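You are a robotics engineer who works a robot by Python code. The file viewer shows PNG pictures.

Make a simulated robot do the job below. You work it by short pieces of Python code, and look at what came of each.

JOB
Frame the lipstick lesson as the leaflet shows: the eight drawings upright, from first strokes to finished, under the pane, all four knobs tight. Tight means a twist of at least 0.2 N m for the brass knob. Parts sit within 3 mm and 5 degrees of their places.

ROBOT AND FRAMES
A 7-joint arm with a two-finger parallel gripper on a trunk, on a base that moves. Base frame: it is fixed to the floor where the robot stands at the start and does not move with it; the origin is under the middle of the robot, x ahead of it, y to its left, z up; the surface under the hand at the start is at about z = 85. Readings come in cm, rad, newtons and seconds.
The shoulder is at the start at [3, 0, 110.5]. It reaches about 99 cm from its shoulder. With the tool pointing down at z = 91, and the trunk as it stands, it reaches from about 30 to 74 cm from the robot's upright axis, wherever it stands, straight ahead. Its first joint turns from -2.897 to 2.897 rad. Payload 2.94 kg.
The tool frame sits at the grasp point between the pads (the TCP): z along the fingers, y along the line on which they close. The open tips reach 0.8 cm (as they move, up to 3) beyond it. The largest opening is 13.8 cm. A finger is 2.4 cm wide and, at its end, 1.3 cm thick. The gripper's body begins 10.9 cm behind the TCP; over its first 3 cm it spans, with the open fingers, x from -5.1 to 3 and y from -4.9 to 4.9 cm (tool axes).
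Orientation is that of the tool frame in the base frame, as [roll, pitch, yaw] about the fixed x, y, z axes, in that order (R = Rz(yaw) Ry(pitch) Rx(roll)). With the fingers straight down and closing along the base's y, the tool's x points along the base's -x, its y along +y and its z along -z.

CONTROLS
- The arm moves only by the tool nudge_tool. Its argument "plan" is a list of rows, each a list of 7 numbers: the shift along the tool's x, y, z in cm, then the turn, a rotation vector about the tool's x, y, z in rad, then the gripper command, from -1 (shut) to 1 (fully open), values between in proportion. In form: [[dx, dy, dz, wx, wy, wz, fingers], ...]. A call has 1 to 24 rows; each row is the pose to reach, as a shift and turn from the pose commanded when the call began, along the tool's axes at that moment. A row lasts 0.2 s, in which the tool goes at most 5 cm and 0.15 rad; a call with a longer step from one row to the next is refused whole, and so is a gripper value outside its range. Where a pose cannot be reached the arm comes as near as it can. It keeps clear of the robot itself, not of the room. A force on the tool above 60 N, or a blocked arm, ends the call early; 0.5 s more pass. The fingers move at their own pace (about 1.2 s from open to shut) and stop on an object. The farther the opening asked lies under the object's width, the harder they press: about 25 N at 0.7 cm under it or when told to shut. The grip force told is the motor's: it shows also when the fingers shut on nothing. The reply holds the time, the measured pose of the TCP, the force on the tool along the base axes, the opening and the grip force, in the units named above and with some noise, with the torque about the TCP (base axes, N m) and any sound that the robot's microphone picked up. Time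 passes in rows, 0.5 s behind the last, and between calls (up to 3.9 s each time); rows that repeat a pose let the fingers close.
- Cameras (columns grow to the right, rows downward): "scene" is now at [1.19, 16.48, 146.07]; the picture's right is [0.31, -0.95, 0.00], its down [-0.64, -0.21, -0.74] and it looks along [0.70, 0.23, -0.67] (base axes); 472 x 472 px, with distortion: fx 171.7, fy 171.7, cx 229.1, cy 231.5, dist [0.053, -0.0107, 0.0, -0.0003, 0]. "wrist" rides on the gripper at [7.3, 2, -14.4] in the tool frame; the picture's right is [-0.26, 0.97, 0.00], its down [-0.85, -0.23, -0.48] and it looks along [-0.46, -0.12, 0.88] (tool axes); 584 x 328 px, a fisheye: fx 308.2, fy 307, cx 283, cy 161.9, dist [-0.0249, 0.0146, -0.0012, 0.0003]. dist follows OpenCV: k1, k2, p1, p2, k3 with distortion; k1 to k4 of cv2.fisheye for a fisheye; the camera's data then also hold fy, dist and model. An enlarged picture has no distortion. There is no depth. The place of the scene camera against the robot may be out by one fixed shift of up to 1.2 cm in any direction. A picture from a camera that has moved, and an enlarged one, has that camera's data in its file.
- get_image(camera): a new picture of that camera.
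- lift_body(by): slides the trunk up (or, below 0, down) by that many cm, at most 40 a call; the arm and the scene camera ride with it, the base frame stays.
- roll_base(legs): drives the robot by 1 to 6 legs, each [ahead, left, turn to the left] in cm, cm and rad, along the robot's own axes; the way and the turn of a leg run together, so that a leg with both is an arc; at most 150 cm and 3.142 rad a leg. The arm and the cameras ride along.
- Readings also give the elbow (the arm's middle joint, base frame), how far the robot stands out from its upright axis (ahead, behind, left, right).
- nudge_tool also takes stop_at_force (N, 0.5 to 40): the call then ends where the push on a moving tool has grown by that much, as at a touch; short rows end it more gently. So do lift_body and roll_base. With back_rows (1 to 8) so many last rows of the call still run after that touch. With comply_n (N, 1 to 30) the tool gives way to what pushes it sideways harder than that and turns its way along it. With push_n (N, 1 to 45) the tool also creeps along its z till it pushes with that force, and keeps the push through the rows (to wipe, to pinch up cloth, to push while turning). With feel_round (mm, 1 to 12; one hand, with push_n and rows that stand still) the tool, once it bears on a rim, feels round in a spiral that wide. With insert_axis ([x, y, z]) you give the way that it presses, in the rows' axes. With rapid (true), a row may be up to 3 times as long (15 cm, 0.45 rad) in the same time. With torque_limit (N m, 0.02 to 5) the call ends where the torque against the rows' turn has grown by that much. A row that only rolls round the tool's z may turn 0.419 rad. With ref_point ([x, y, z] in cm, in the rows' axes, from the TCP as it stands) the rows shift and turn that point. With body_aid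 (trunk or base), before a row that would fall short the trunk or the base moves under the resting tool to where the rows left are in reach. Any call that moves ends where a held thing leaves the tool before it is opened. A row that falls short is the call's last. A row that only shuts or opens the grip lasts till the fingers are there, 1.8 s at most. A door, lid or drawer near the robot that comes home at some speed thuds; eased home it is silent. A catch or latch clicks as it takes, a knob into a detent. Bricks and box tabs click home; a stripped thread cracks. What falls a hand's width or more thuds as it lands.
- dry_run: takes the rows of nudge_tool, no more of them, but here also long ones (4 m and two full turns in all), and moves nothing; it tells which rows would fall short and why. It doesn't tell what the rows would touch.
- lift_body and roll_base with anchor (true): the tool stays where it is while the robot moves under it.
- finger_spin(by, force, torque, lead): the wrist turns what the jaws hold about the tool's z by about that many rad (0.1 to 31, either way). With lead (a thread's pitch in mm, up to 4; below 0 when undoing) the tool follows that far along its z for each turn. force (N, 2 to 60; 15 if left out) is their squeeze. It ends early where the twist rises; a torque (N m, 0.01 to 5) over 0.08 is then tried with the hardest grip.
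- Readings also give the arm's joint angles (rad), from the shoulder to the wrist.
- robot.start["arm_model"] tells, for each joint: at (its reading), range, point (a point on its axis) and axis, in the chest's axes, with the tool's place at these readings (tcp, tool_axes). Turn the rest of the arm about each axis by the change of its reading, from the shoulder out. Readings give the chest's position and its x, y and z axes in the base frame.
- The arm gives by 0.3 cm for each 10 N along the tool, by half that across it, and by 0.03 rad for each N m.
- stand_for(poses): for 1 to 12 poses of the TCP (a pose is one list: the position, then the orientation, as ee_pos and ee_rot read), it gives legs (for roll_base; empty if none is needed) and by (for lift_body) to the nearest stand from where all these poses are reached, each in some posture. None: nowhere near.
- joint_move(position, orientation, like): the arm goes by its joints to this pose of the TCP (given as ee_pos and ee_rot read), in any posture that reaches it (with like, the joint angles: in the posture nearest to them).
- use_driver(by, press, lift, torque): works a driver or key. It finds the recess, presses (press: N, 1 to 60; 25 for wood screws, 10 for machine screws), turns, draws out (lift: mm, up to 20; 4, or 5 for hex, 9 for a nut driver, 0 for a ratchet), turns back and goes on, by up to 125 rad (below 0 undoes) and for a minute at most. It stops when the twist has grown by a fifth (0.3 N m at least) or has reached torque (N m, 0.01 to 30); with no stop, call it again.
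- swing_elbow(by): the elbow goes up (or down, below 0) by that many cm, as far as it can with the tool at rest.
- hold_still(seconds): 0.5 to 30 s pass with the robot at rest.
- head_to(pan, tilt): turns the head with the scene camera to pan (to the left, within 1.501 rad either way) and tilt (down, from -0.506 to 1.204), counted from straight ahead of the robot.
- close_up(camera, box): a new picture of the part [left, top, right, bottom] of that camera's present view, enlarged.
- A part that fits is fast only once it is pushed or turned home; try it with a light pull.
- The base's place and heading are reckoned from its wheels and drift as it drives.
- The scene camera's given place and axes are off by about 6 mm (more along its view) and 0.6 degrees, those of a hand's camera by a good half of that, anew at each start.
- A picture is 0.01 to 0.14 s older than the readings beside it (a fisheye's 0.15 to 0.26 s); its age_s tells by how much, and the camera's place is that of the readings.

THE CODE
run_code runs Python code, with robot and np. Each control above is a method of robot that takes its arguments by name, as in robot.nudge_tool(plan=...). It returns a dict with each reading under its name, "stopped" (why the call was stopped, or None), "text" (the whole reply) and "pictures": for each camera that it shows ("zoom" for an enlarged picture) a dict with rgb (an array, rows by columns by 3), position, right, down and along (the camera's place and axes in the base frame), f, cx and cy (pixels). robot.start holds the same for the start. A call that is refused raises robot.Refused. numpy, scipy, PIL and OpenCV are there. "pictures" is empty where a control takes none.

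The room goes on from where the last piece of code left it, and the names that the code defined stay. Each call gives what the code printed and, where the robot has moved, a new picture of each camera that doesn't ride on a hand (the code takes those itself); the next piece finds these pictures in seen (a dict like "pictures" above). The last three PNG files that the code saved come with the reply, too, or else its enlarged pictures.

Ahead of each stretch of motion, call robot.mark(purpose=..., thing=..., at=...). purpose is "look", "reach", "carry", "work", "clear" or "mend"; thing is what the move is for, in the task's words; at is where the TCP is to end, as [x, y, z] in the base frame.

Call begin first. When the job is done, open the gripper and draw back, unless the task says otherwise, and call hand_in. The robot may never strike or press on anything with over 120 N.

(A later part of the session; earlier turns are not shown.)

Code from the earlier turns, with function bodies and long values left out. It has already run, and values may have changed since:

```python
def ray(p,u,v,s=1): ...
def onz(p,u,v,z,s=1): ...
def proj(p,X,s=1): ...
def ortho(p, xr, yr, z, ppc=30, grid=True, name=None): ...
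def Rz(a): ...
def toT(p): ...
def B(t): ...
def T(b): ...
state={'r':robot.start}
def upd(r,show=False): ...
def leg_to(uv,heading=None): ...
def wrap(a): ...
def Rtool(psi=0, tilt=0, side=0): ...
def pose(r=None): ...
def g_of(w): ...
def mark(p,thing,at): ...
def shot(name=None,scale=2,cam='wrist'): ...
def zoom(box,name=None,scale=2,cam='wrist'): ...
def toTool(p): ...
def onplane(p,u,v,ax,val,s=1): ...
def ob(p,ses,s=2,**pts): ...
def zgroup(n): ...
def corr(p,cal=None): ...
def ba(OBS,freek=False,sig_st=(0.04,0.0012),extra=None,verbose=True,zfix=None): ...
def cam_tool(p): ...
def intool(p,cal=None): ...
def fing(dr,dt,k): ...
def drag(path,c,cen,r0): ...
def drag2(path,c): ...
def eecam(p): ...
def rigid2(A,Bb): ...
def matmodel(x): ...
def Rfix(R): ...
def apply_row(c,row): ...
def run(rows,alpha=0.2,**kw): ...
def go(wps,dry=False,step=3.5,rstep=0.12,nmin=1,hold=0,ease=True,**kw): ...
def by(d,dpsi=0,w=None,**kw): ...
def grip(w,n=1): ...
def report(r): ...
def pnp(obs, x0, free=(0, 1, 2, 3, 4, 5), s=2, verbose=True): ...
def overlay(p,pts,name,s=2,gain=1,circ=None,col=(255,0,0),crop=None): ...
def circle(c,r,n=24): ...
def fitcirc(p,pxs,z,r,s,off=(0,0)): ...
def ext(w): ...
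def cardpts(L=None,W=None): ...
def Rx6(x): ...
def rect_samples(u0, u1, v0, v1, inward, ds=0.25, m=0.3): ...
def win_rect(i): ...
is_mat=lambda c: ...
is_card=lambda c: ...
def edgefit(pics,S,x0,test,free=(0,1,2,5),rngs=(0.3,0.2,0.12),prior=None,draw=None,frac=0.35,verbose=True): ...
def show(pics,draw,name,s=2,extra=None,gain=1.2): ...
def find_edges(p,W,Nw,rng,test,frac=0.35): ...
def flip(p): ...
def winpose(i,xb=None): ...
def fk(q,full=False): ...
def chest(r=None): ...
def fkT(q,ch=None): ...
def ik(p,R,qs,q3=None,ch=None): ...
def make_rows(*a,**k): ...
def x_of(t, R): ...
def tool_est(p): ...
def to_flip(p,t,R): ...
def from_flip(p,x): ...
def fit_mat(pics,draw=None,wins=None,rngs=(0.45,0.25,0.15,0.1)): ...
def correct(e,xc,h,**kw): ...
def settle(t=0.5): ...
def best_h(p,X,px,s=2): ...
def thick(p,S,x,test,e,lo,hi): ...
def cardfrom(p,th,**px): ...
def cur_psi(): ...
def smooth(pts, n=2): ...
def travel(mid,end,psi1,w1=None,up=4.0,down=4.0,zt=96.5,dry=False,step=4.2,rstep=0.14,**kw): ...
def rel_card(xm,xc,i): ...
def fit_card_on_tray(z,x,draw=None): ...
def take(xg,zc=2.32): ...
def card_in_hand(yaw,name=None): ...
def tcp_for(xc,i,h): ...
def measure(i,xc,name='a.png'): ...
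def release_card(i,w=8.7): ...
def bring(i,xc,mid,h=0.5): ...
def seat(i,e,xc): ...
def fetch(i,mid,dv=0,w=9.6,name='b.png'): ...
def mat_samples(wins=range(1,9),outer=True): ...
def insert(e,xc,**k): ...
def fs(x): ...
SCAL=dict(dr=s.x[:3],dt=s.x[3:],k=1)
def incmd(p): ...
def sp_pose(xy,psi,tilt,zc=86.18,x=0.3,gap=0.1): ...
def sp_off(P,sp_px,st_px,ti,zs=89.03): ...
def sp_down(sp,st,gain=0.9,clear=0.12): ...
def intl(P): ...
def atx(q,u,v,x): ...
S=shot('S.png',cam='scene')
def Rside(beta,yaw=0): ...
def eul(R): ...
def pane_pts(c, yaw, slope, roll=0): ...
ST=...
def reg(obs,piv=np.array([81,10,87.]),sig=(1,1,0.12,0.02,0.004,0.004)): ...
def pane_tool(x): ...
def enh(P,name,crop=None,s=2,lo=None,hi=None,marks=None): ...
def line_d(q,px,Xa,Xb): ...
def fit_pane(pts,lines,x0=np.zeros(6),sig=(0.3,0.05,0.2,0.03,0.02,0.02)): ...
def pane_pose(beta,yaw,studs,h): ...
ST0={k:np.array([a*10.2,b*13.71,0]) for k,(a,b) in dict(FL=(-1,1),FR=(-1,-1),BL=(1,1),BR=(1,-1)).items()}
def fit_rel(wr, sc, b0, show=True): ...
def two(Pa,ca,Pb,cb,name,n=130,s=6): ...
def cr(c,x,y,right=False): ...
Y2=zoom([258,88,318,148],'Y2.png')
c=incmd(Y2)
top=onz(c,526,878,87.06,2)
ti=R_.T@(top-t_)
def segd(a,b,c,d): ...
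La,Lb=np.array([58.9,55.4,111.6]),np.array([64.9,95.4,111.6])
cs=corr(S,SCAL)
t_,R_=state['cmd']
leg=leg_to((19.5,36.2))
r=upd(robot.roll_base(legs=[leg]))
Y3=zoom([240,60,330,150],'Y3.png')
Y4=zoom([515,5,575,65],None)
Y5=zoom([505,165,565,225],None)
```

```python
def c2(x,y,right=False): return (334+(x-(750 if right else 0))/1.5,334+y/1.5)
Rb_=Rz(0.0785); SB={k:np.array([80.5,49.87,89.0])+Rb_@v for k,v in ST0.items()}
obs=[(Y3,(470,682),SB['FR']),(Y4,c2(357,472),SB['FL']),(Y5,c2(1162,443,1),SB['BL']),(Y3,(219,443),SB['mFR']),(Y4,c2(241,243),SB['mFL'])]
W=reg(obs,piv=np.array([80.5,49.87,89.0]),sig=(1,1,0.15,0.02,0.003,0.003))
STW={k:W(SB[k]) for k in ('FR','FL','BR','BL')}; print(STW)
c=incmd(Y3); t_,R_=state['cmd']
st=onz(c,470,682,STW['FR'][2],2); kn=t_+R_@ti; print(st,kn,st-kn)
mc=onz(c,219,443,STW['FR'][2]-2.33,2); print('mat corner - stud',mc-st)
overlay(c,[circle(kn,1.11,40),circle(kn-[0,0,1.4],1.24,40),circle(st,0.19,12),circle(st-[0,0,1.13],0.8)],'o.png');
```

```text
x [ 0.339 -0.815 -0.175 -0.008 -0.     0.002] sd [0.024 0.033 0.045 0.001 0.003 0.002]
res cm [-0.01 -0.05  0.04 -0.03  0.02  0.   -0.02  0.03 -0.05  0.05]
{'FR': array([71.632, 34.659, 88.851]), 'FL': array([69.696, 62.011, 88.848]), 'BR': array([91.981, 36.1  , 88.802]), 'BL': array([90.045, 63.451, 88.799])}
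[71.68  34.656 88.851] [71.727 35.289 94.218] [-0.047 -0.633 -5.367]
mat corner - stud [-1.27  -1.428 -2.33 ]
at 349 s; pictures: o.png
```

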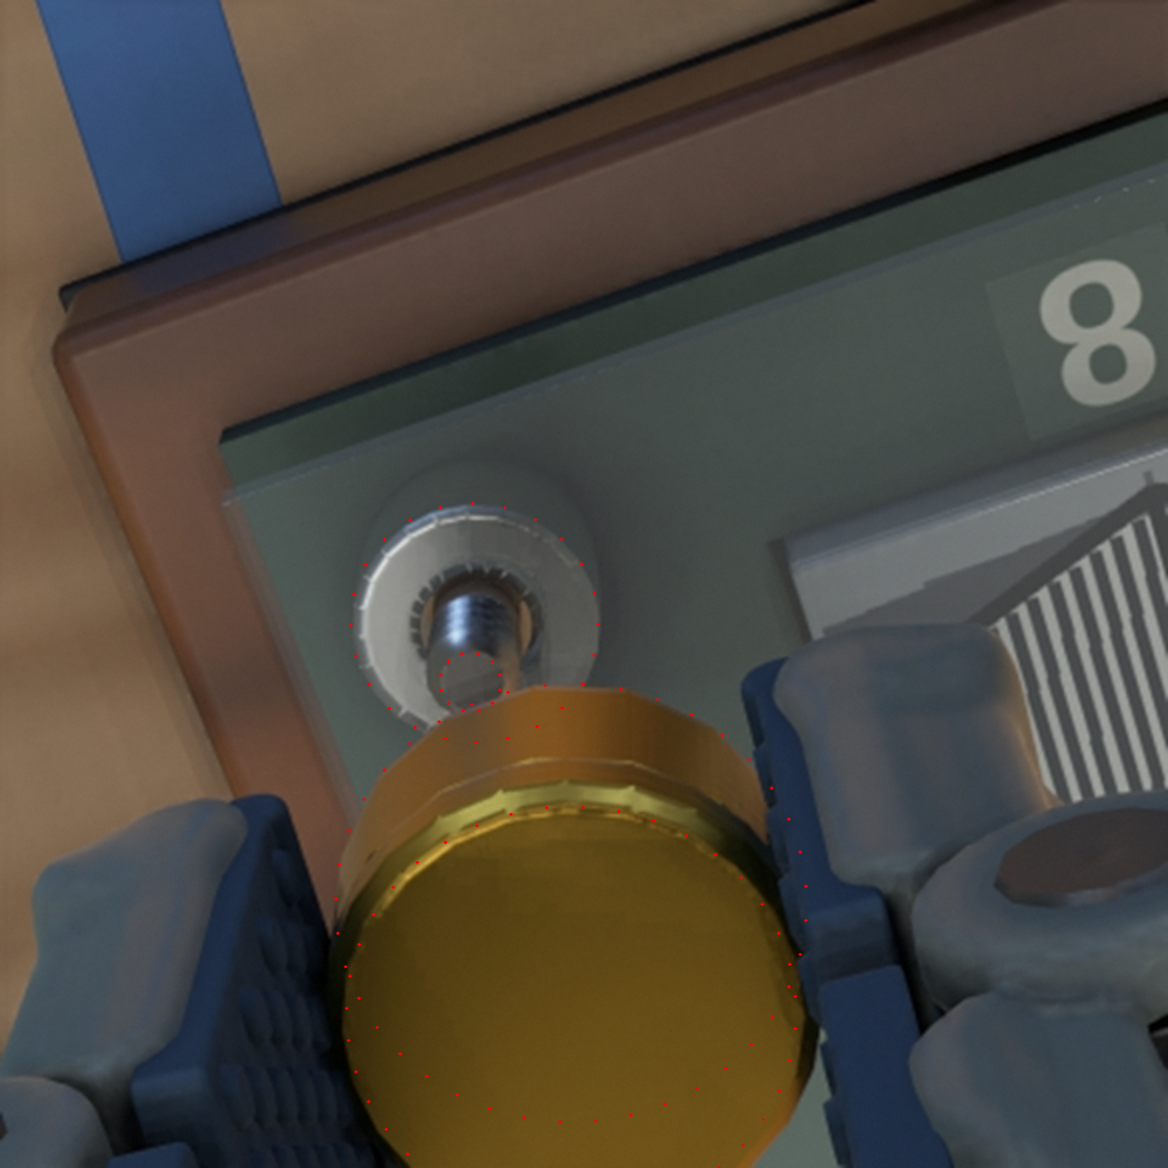

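```python
zs=88.93
st=onz(c,470,682,zs,2); mc=onz(c,219,443,zs-2.33,2); dm=mc-st
tg=st+[0,0,1.4+0.35]-R_@ti
r=go([(tg+[0,0,1.6],R_),(tg,R_)],step=1.0)
settle()
Y6=zoom([240,70,330,160],None)
c=incmd(Y6); t_,R_=state['cmd']; kn=t_+R_@ti
overlay(c,[circle(kn,1.11,40),circle(st-[0,0,2.33],0.8,40),[st+dm]],'o.png',gain=1.3); print(proj(c,st+dm,2))
```

```text
t 350.1 T [71.68 34.75 92.73] psi -0.0004 z [ 0.002 -0.001 -1.   ] F [-0.5  0.3 -0.8] M [0.03 0.01 0.02] open 2.47 gf 24.6 ch 110.73 q [0.04, 0.51, 0.02, 1.78, -0.01, 0.85, -0.02] 
[[268.559 462.285]]
at 351 s; pictures: scene, o.png
```

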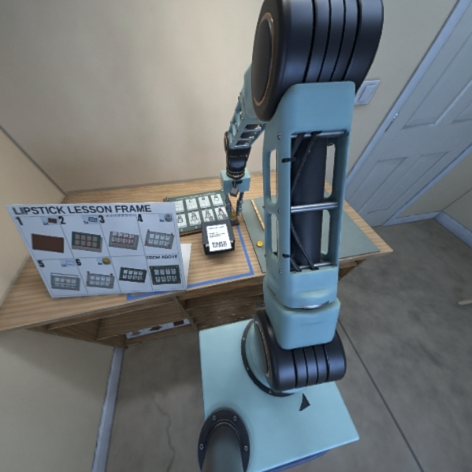

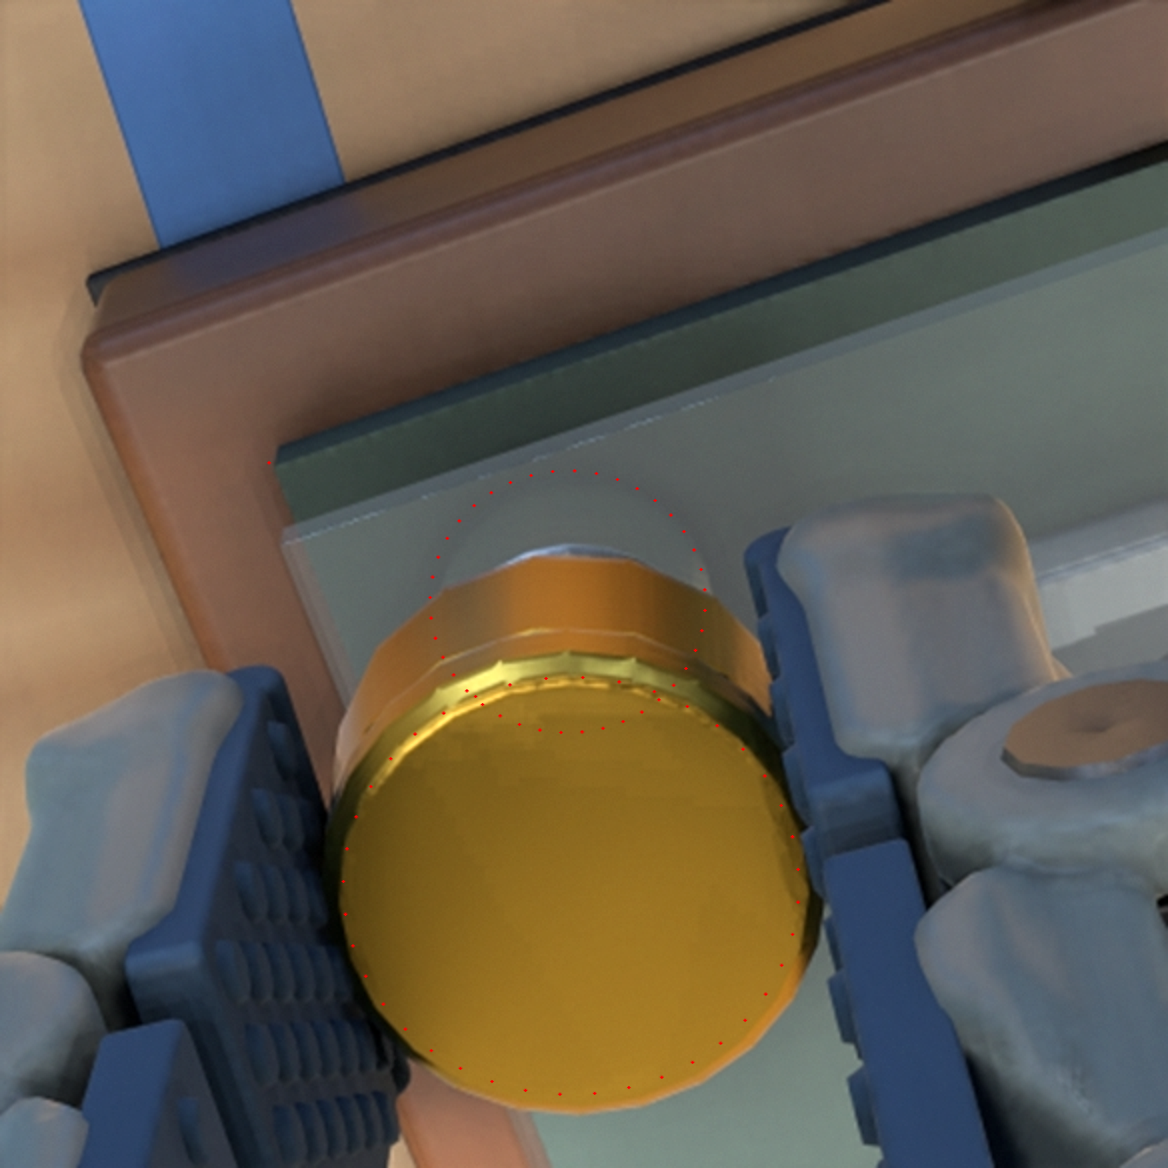

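```python
t_,R_=state['cmd']
r=go([(t_+[-0.02,0.02,-0.15],R_),(t_+[-0.02,0.02,-1.1],R_)],step=0.12,ease=False,stop_at_force=2.5)
r=settle(); report(r)
print('knob bottom - stud top',(state['cmd'][0]+R_@ti)[2]-1.4-zs, 'sank',t_[2]-state['cmd'][0][2])
Y7=zoom([240,70,330,160],'Y7.png')
Y8=zoom([222,205,252,235],'Y8.png',cam='scene')
```

```text
t 352.2 T [71.65 34.76 92.53] psi -0.0004 z [ 0.002 -0.001 -1.   ] F [ 0.7  0.2 -1.2] M [ 0.01 -0.   -0.01] open 2.47 gf 25.2 ch 110.73 q [0.04, 0.52, 0.02, 1.78, -0.01, 0.84, -0.02] STOP
   > stopped in row 6: the force on the tool changed by as much as was asked; the commanded pose now lies on the row's line, as far along as the tool got
t 352.7 T [71.64 34.75 92.53] psi -0.0004 z [-0.    -0.001 -1.   ] F [-0.5  0.6  0.8] M [0.01 0.01 0.  ] open 2.47 gf 24.9 ch 110.73 q [0.04, 0.52, 0.02, 1.78, -0.01, 0.84, -0.02] 
   > mean force: [0.04, 0.18, -0.4]
knob bottom - stud top 0.15830514445406152 sank 0.19335882407797556
at 353 s; pictures: scene, Y7.png, Y8.png
```

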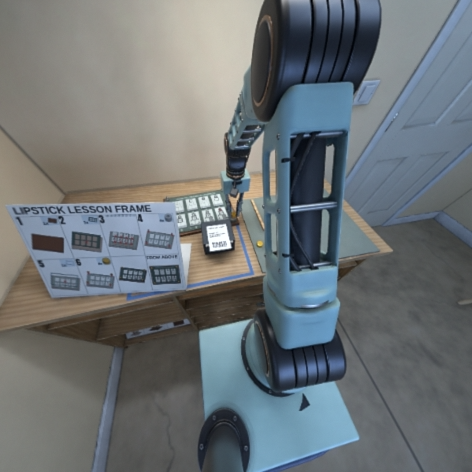

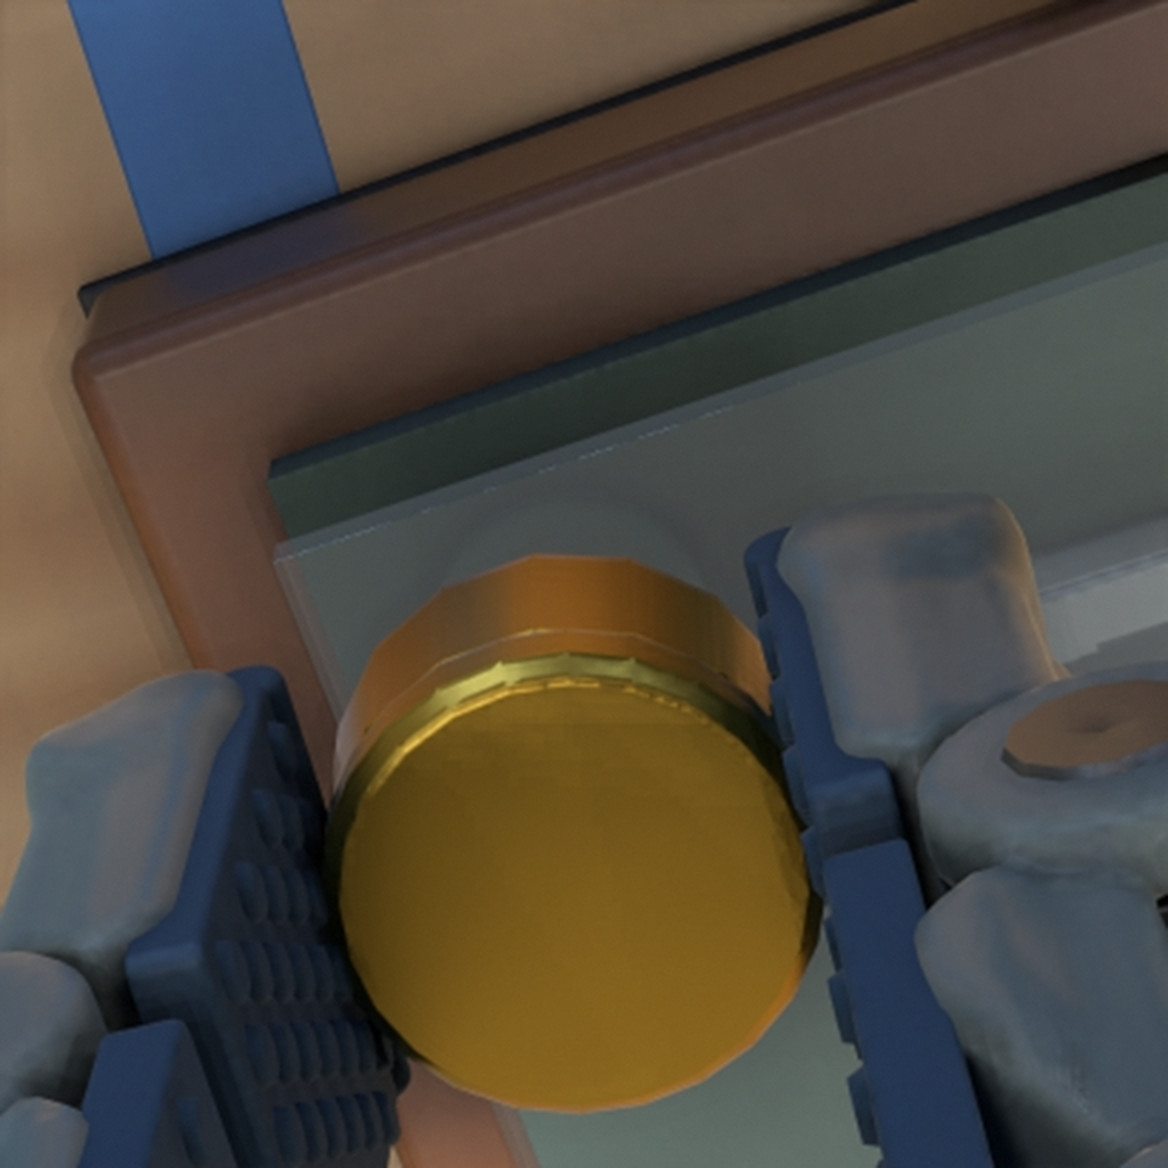

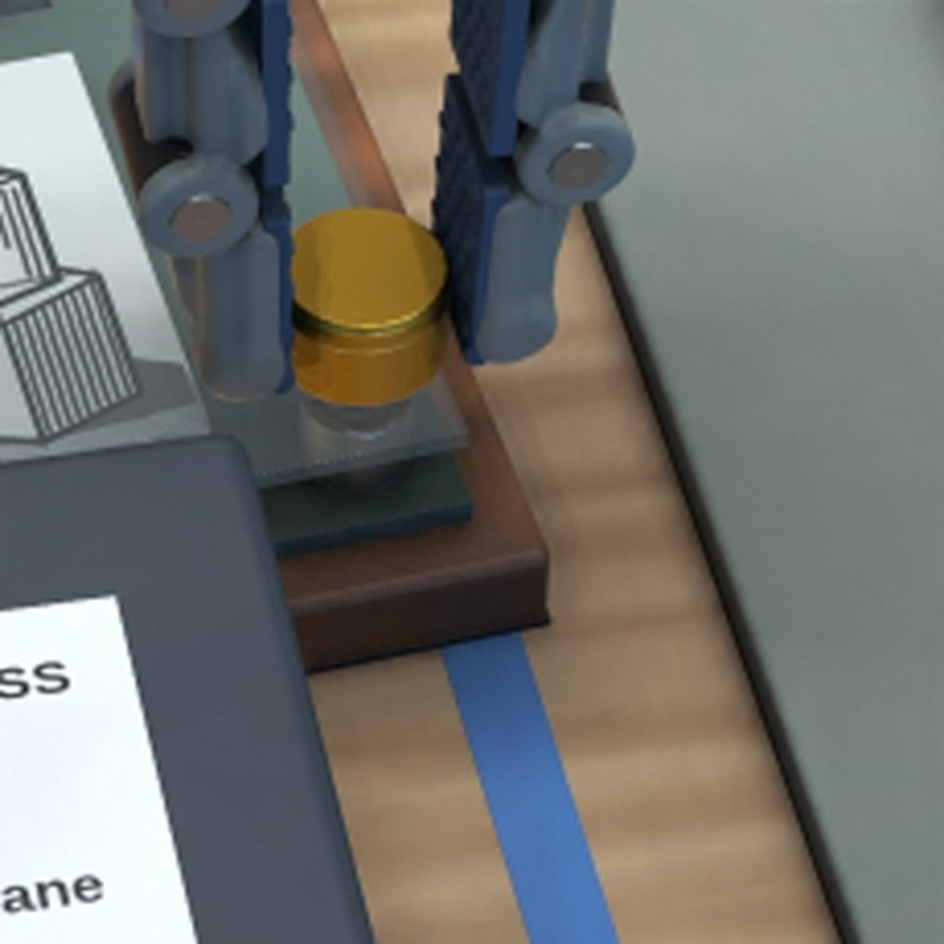

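```python
def roll_rows(a,g=-1,dz=0,step=0.4):
    n=int(np.ceil(abs(a)/step)); return [[0,0,dz*(k+1)/n,0,0,a*(k+1)/n,g] for k in range(n)]
mark('work','brass knob',state['cmd'][0]-[0,0,0.8])
z0=state['cmd'][0][2]
r=run(roll_rows(-2.75),push_n=3)
print(state['cmd'][0])
r=run(roll_rows(5.5),push_n=3,torque_limit=0.3)
r=settle(); report(r)
Y9=zoom([240,70,330,160],'Y9.png')
Y10=zoom([222,205,252,235],'Y10.png',cam='scene')
```

```text
t 354.7 T [71.52 34.75 91.92] psi 2.7446 z [ 0.002 -0.003 -1.   ] F [ 0.9 -1.5  1.8] M [-0.07 -0.01 -0.09] open 2.47 gf 24.2 ch 110.73 q [0.52, 0.61, 0.65, 1.78, -0.46, 0.9, -2.41] 
[71.507 34.772 91.866]
t 358.3 T [71.61 34.6  91.97] psi -2.7536 z [ 0.002 -0.001 -1.   ] F [ 0.6 -0.6  1.7] M [0.03 0.01 0.03] open 2.47 gf 25.1 ch 110.73 q [-0.44, 0.61, -0.63, 1.79, 0.45, 0.89, 2.37] 
t 358.8 T [71.61 34.6  91.97] psi -2.7536 z [ 0.002 -0.001 -1.   ] F [ 0.3 -0.3  2.7] M [-0.01 -0.01  0.  ] open 2.47 gf 24.4 ch 110.73 q [-0.44, 0.61, -0.63, 1.79, 0.45, 0.89, 2.37] 
   > mean force: [0.16, -0.34, 2.55]
at 359 s; pictures: scene, Y9.png, Y10.png
```

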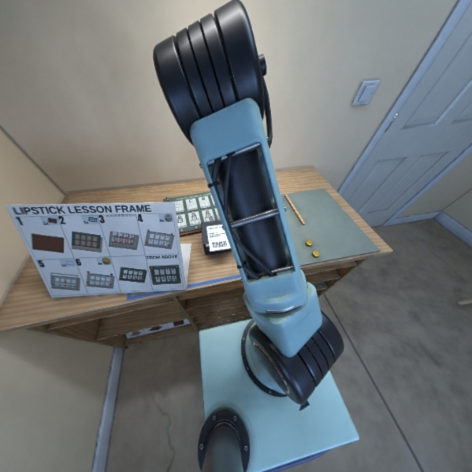

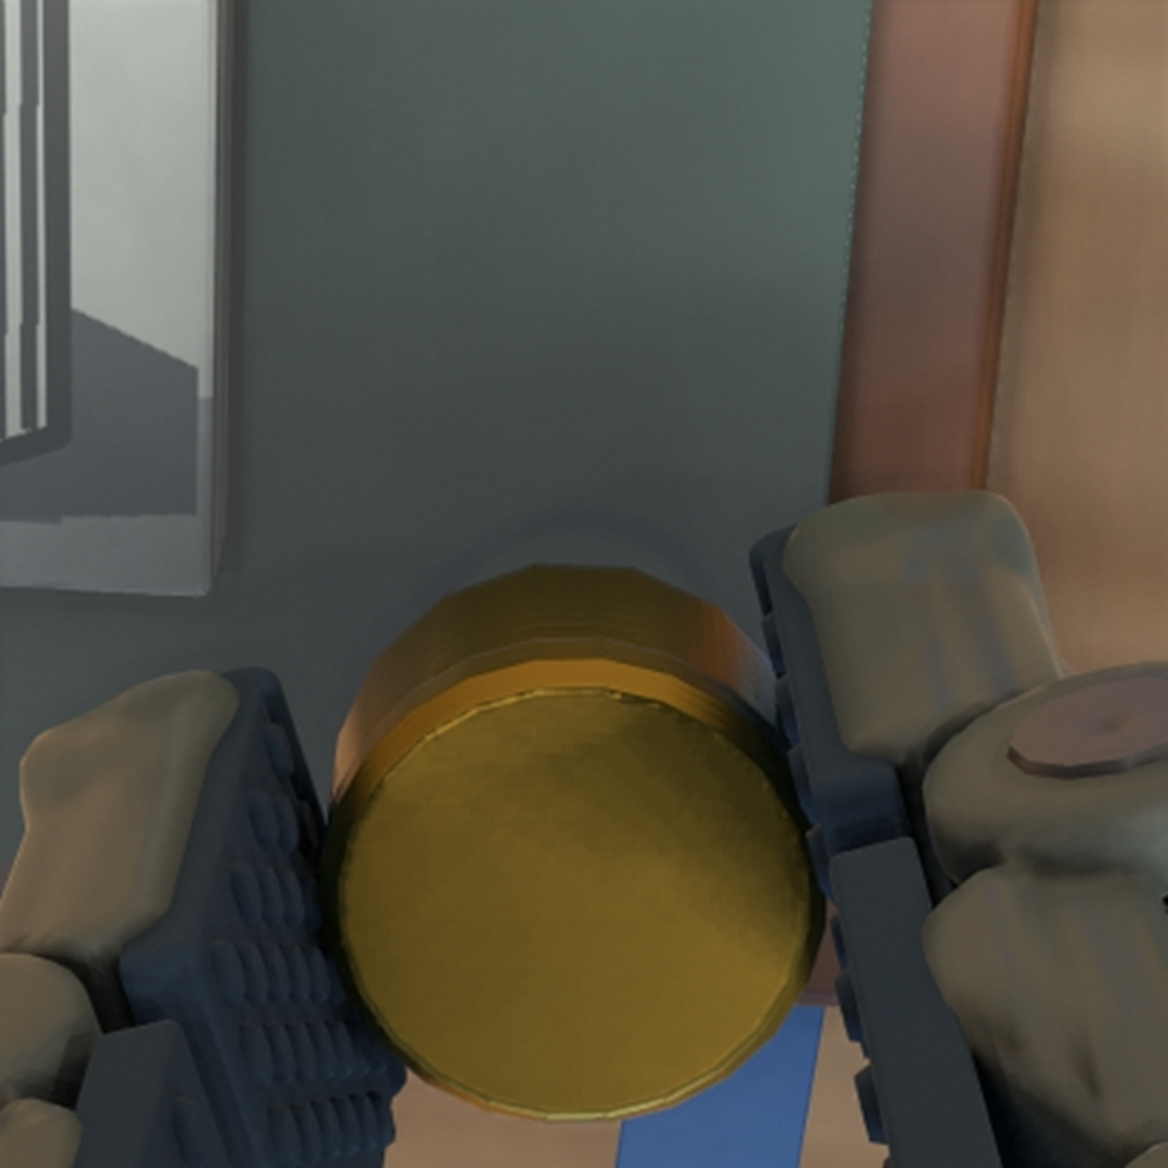

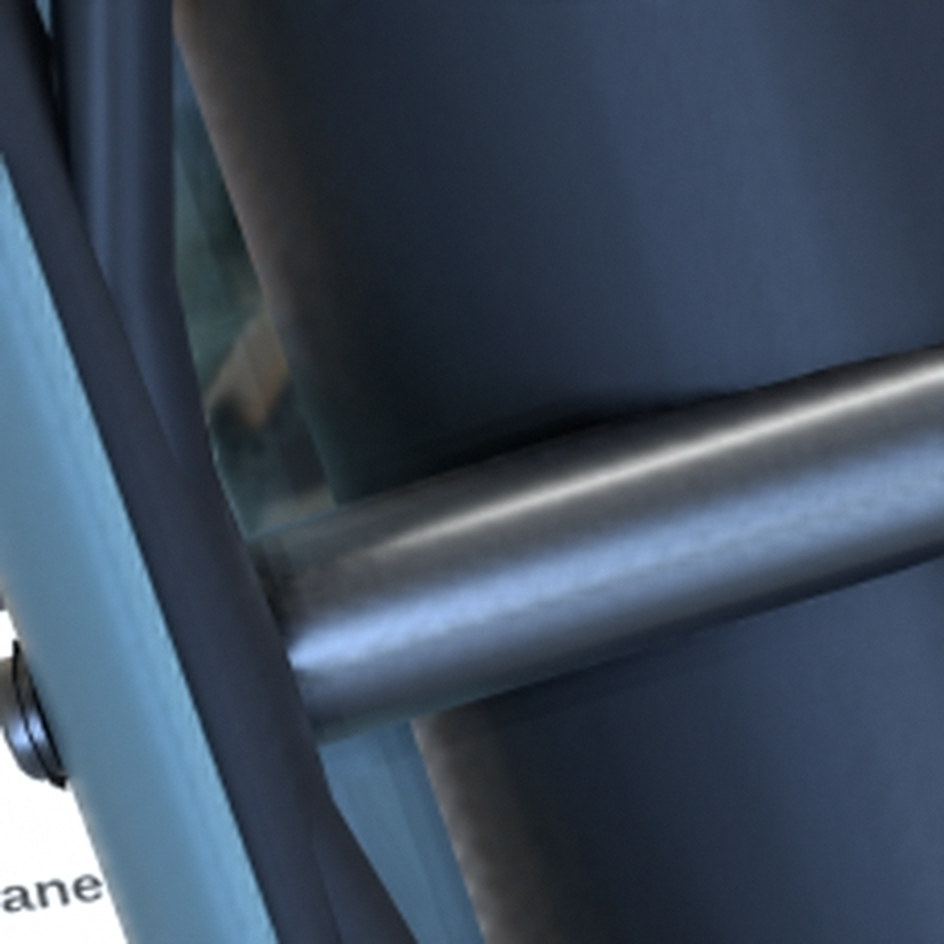

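```python
r=upd(robot.finger_spin(by=31,lead=1.0,torque=0.28,force=15)); print(r['text'])
state['cmd']=pose(); state['g']=g_of(r['opening']); report(r)
settle()
Z1=zoom([240,70,330,160],'Z1.png')
```

```text
time_s: 422.2
ee_pos: [57.54, 55.24, 91.52]
ee_rot: [-3.131, -0.011, -0.017]
ft_force: [-0.1, -0.2, -0.1]
mean force: [0.02, 0.25, -0.06]
ft_torque: [0.02, -0.03, -0.02]
opening: 3.81
gripper_force: 0.1
joint angles: [-0.552, 0.667, -0.787, 1.801, 0.599, 0.913, 2.965]
elbow: [27.85, 58.68, 137.29]
trunk travel left (down, up): [-32.9, 12.5]
robot x, y, heading: [7.38, 40.55, 0.314]
stands out: [60.6, 28.3, 28.3, 28.3]
chest position: [7.19, 40.47, 110.73]
chest axes: [[0.9521, 0.3058, 0.0], [-0.3058, 0.9521, 0.0], [0.0, 0.0, 1.0]]
head pan, tilt: [-0.199, 0.899]
fingers rolled: 19.548
strokes: 7
t 422.2 T [71.79 34.77 91.52] psi 2.8107 z [ 0.014  0.006 -1.   ] F [-0.2 -0.2 -0.1] M [ 0.01 -0.03 -0.02] open 3.81 gf 0.1 ch 110.73 q [-0.55, 0.67, -0.79, 1.8, 0.6, 0.91, 2.96] 
   > mean force: [0.02, 0.25, -0.06]
   > fingers rolled: 19.548
   > strokes: 7
at 423 s; pictures: scene, Z1.png
```

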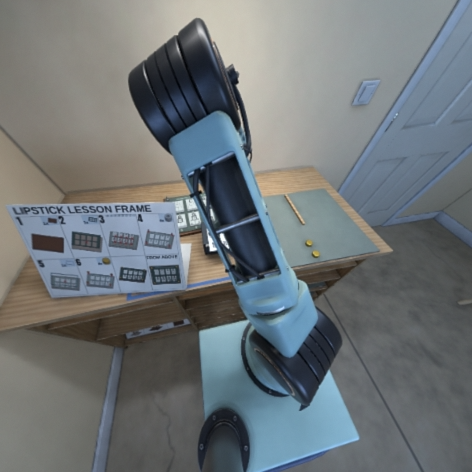

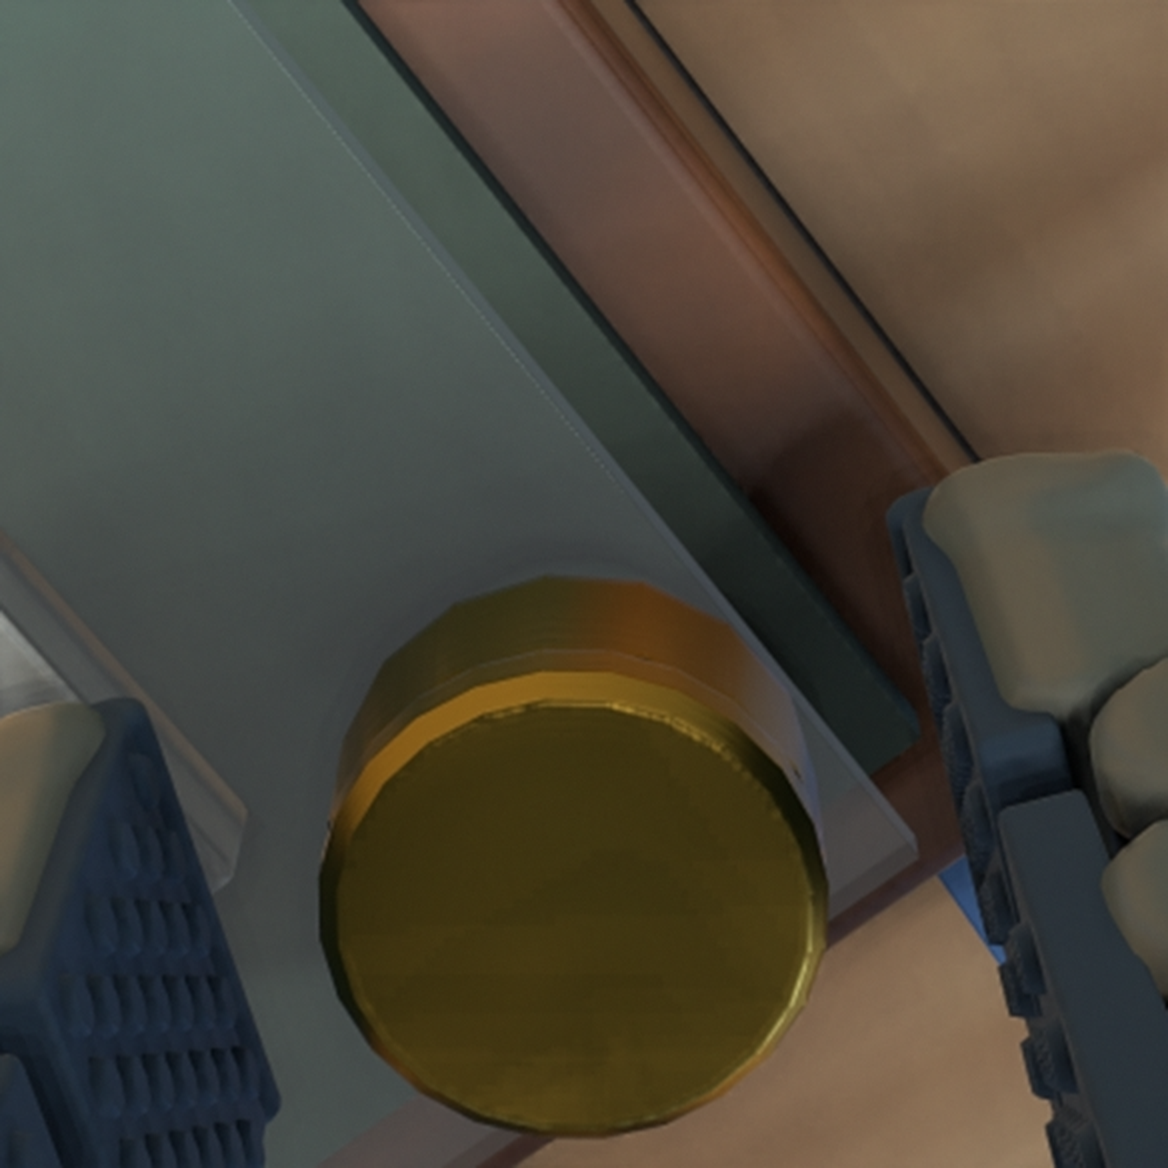

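```python
print(r['stopped'], r.keys())
Z2=zoom([258,100,318,160],'Z2.png'); Z2f=shot('Z2f.png')
def knob_h(P,kpx,mpx,dm,zmat):
    c=incmd(P); m=onz(c,*mpx,zmat,2); ax=m-dm
    o,d=ray(c,*kpx,2); s=((ax[:2]-o[:2])@d[:2])/(d[:2]@d[:2]); X=o+s*d
    print('axis',ax.round(2),'top z',X[2].round(2),'miss',(X[:2]-ax[:2]).round(2),'gap over pane',(X[2]-1.4-(zmat+1.5)).round(2))
for zm in (86.55,86.65): knob_h(Z1,(574,918),(918,738),dm,zm)
c=incmd(Z1)
for z in (89.5,89.7,89.9): print(z,np.linalg.norm(onz(c,337,918,z,2)-onz(c,812,918,z,2)))
```

```text
None dict_keys(['stopped', 'text', 'time_s', 'ee_pos', 'ee_rot', 'ft_force', 'mean force', 'ft_torque', 'opening', 'gripper_force', 'joint angles', 'elbow', 'trunk travel left (down, up)', 'robot x, y, heading', 'stands out', 'chest position', 'chest axes', 'head pan, tilt', 'fingers rolled', 'strokes', 'pictures'])
axis [71.73 34.82 88.88] top z 89.6 miss [0. 0.] gap over pane 0.15
axis [71.76 34.81 88.98] top z 89.68 miss [-0.01 -0.01] gap over pane 0.13
89.5 2.3219960107273594
89.7 2.2948533120163703
89.9 2.2677106133053755
at 423 s; pictures: Z2.png, Z2f.png
```

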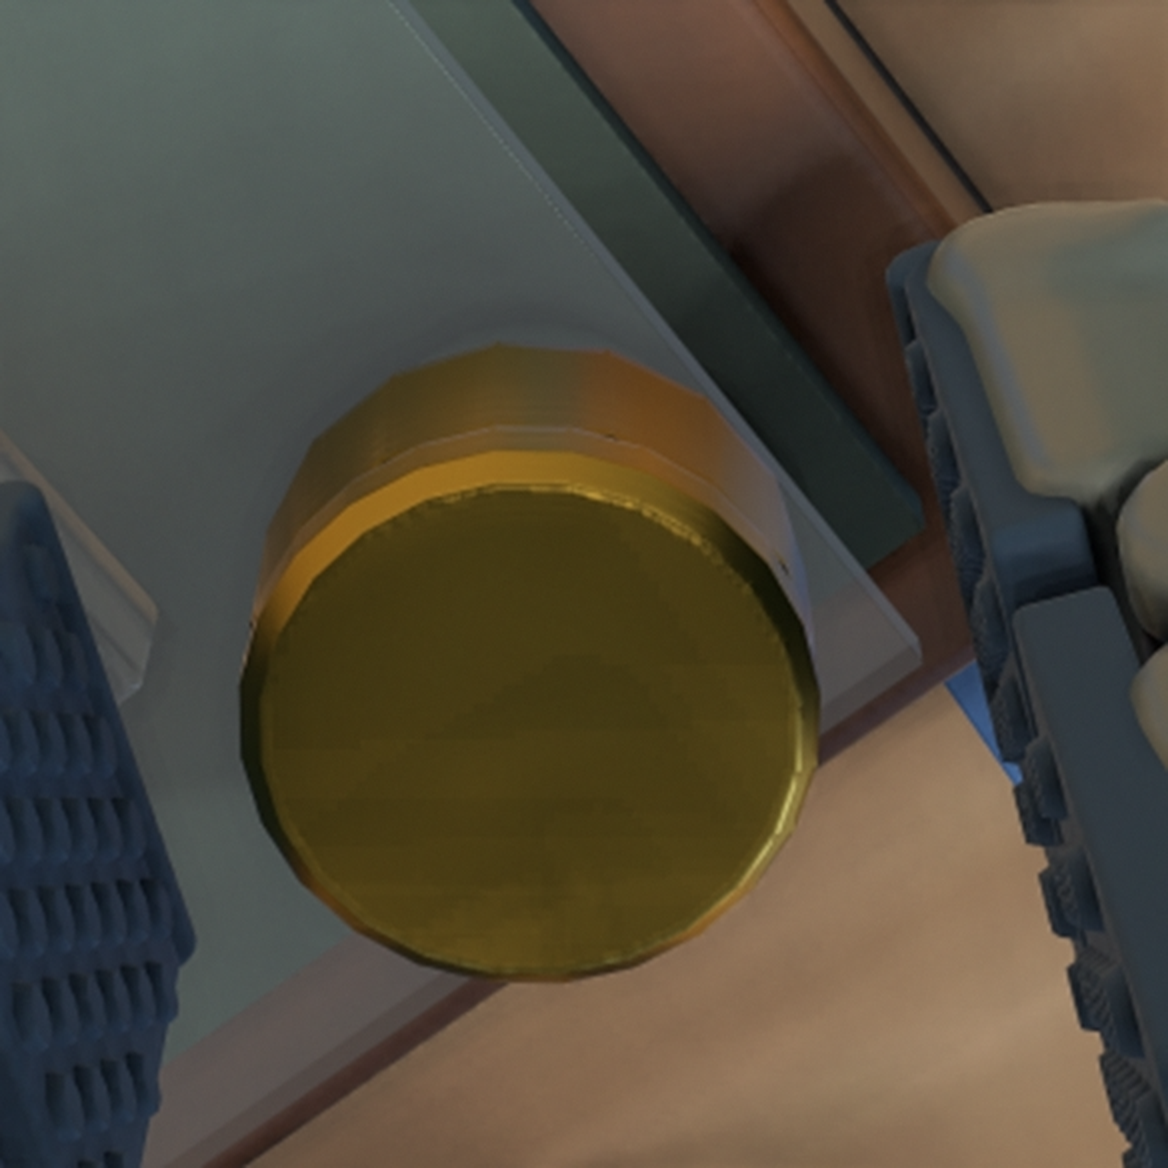

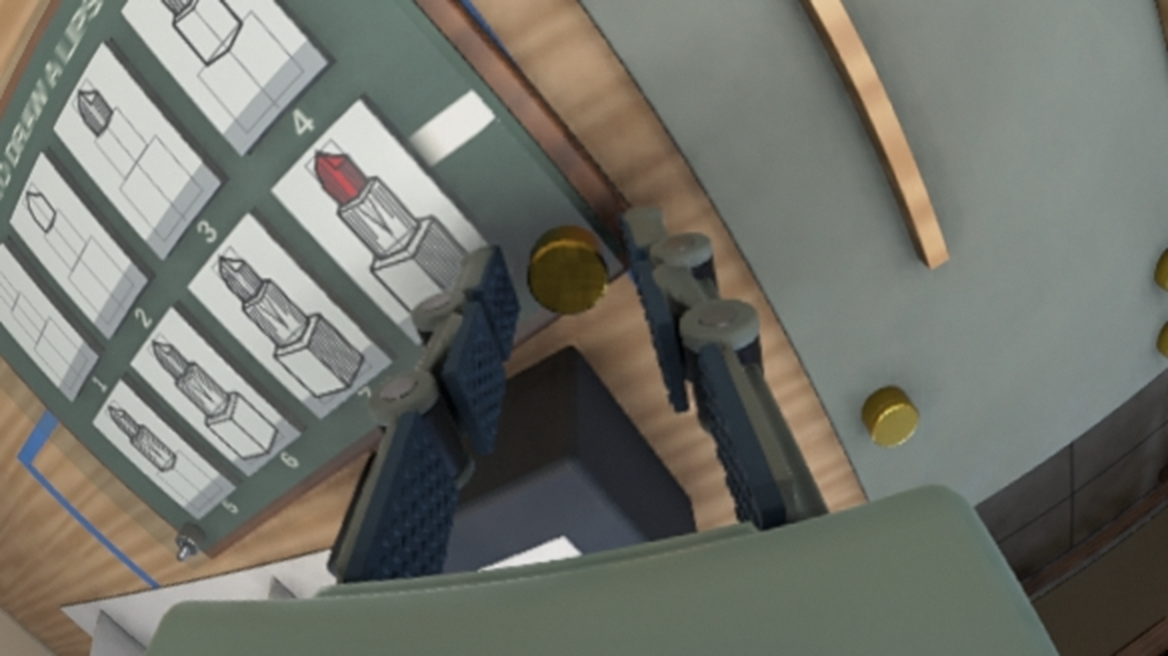

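```python
t_,R_=state['cmd']; ps=cur_psi()
c=incmd(Z1); kt=onz(c,574,918,89.65,2); print(kt,t_,ps)
r=go([([kt[0],kt[1],t_[2]+0.25],Rtool(ps),3.4)],nmin=2)
r=upd(robot.finger_spin(by=15,lead=1.0,torque=0.28,force=15)); print(r['stopped'])
state['cmd']=pose(); state['g']=g_of(r['opening']); report(r)
settle()
Z3=zoom([240,70,330,160],'Z3.png')
```

```text
[71.745 34.809 89.65 ] [71.788 34.767 91.52 ] -3.4724761323925297
t 423.7 T [71.51 34.58 91.67] psi 2.8106 z [ 0.004  0.    -1.   ] F [ 0.4  0.2 -0.3] M [0.01 0.02 0.  ] open 3.42 gf 0.1 ch 110.77 q [-0.59, 0.69, -0.84, 1.79, 0.62, 0.94, 2.95] 
the twist at the wrist rose to the torque asked for
t 454.1 T [71.49 34.75 91.84] psi -0.7276 z [ 0.005  0.    -1.   ] F [-1.1  0.5  0. ] M [ 0.   -0.02  0.01] open 3.81 gf 0.1 ch 110.77 q [-0.12, 0.53, -0.19, 1.79, 0.13, 0.82, 0.59] STOP
   > mean force: [0.05, 0.2, -0.13]
   > fingers rolled: 3.211
   > strokes: 4
   > stopped: the twist at the wrist rose to the torque asked for
at 455 s; pictures: scene, Z3.png
```

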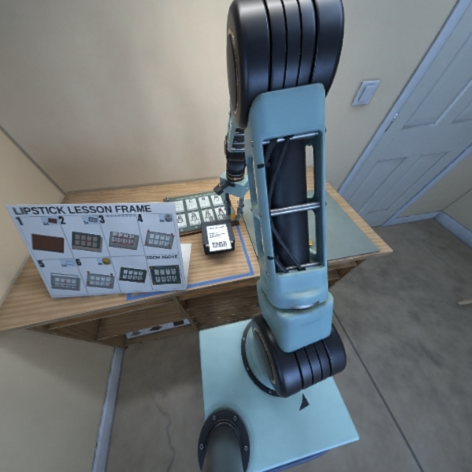

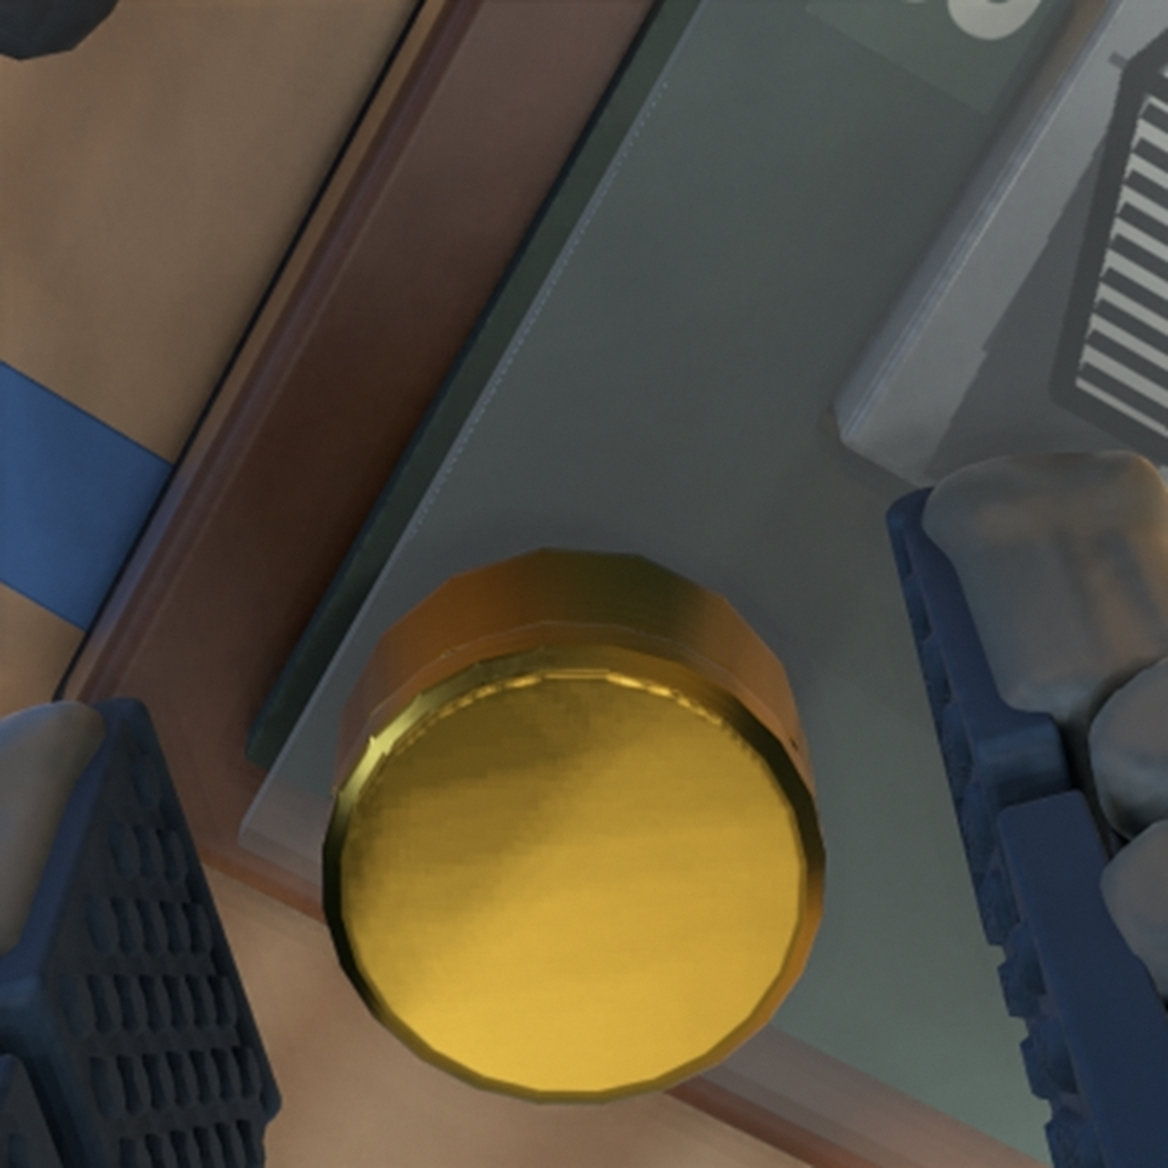

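```python
for zm in (86.55,86.65): knob_h(Z3,(571,886),(246,755),dm,zm)
Z4=zoom([222,205,252,235],'Z4.png',cam='scene')
Z5=shot('Z5.png')
```

```text
axis [71.57 34.65 88.88] top z 89.49 miss [-0. -0.] gap over pane 0.04
axis [71.55 34.69 88.98] top z 89.59 miss [-0.01 -0.01] gap over pane 0.04
at 455 s; pictures: Z4.png, Z5.png
```

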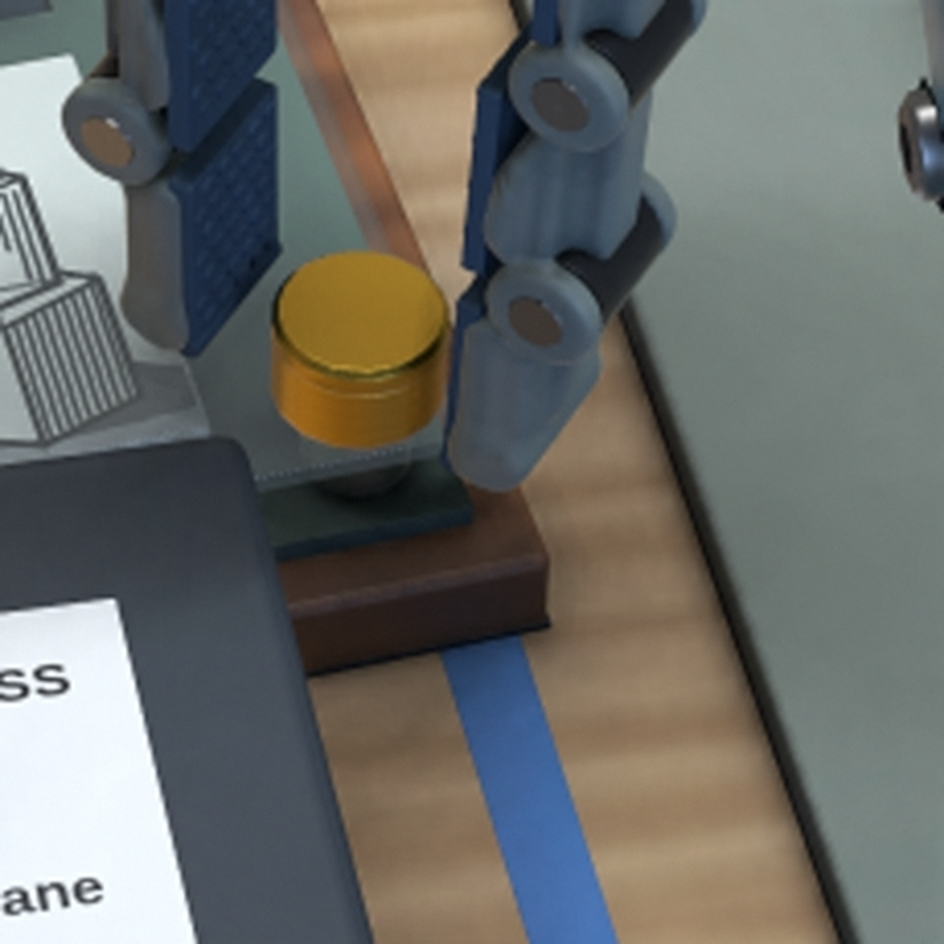

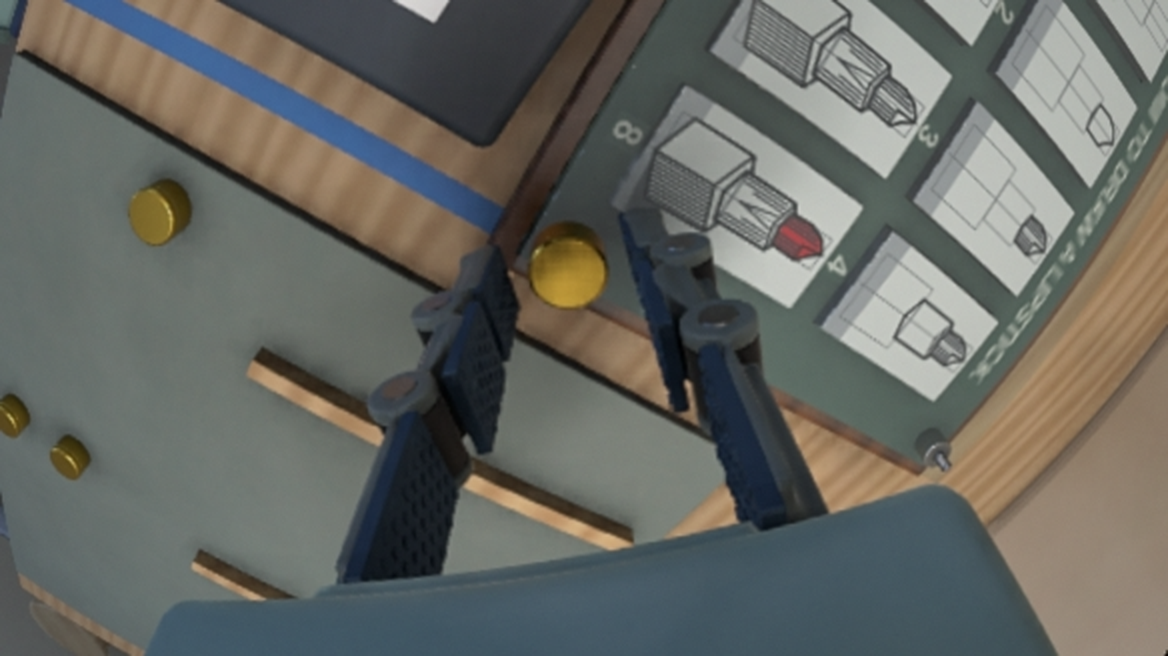

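```python
c=incmd(Z5); KN={1:onz(c,154,216,86.98,2),2:onz(c,66,459,86.98,2),3:onz(c,7,417,86.98,2)}; print(KN)
t_,R_=state['cmd']
tg=np.array([*KN[3][:2],89.1])
mark('reach','brass knob',tg)
Rk=Rtool(0.7)
wps=[(t_+[0,0,1.8],R_,3.8),(t_+[-0.5,-2,3.2],R_,3.8),([64,25,95],Rtool(-0.3),3.8),(tg+[1.5,1.5,4.5],Rk,3.8),(tg+[0,0,2.3],Rk,3.8)]
r=go(wps,step=4.0,rstep=0.14)
settle()
A1=zoom([230,50,350,170],'A1.png')
```

```text
{1: array([56.749, 27.198, 86.98 ]), 2: array([53.354,  8.213, 86.98 ]), 3: array([48.25 ,  8.099, 86.98 ])}
t 457.9 T [48.25  7.97 91.37] psi 0.6996 z [ 0.003  0.003 -1.   ] F [-0.7 -0.3  0.3] M [-0.03 -0.04  0.02] open 3.81 gf 0.0 ch 110.78 q [0.74, 0.31, -0.11, 2.17, 0.06, 0.66, -1.6]
at 458 s; pictures: scene, A1.png
```

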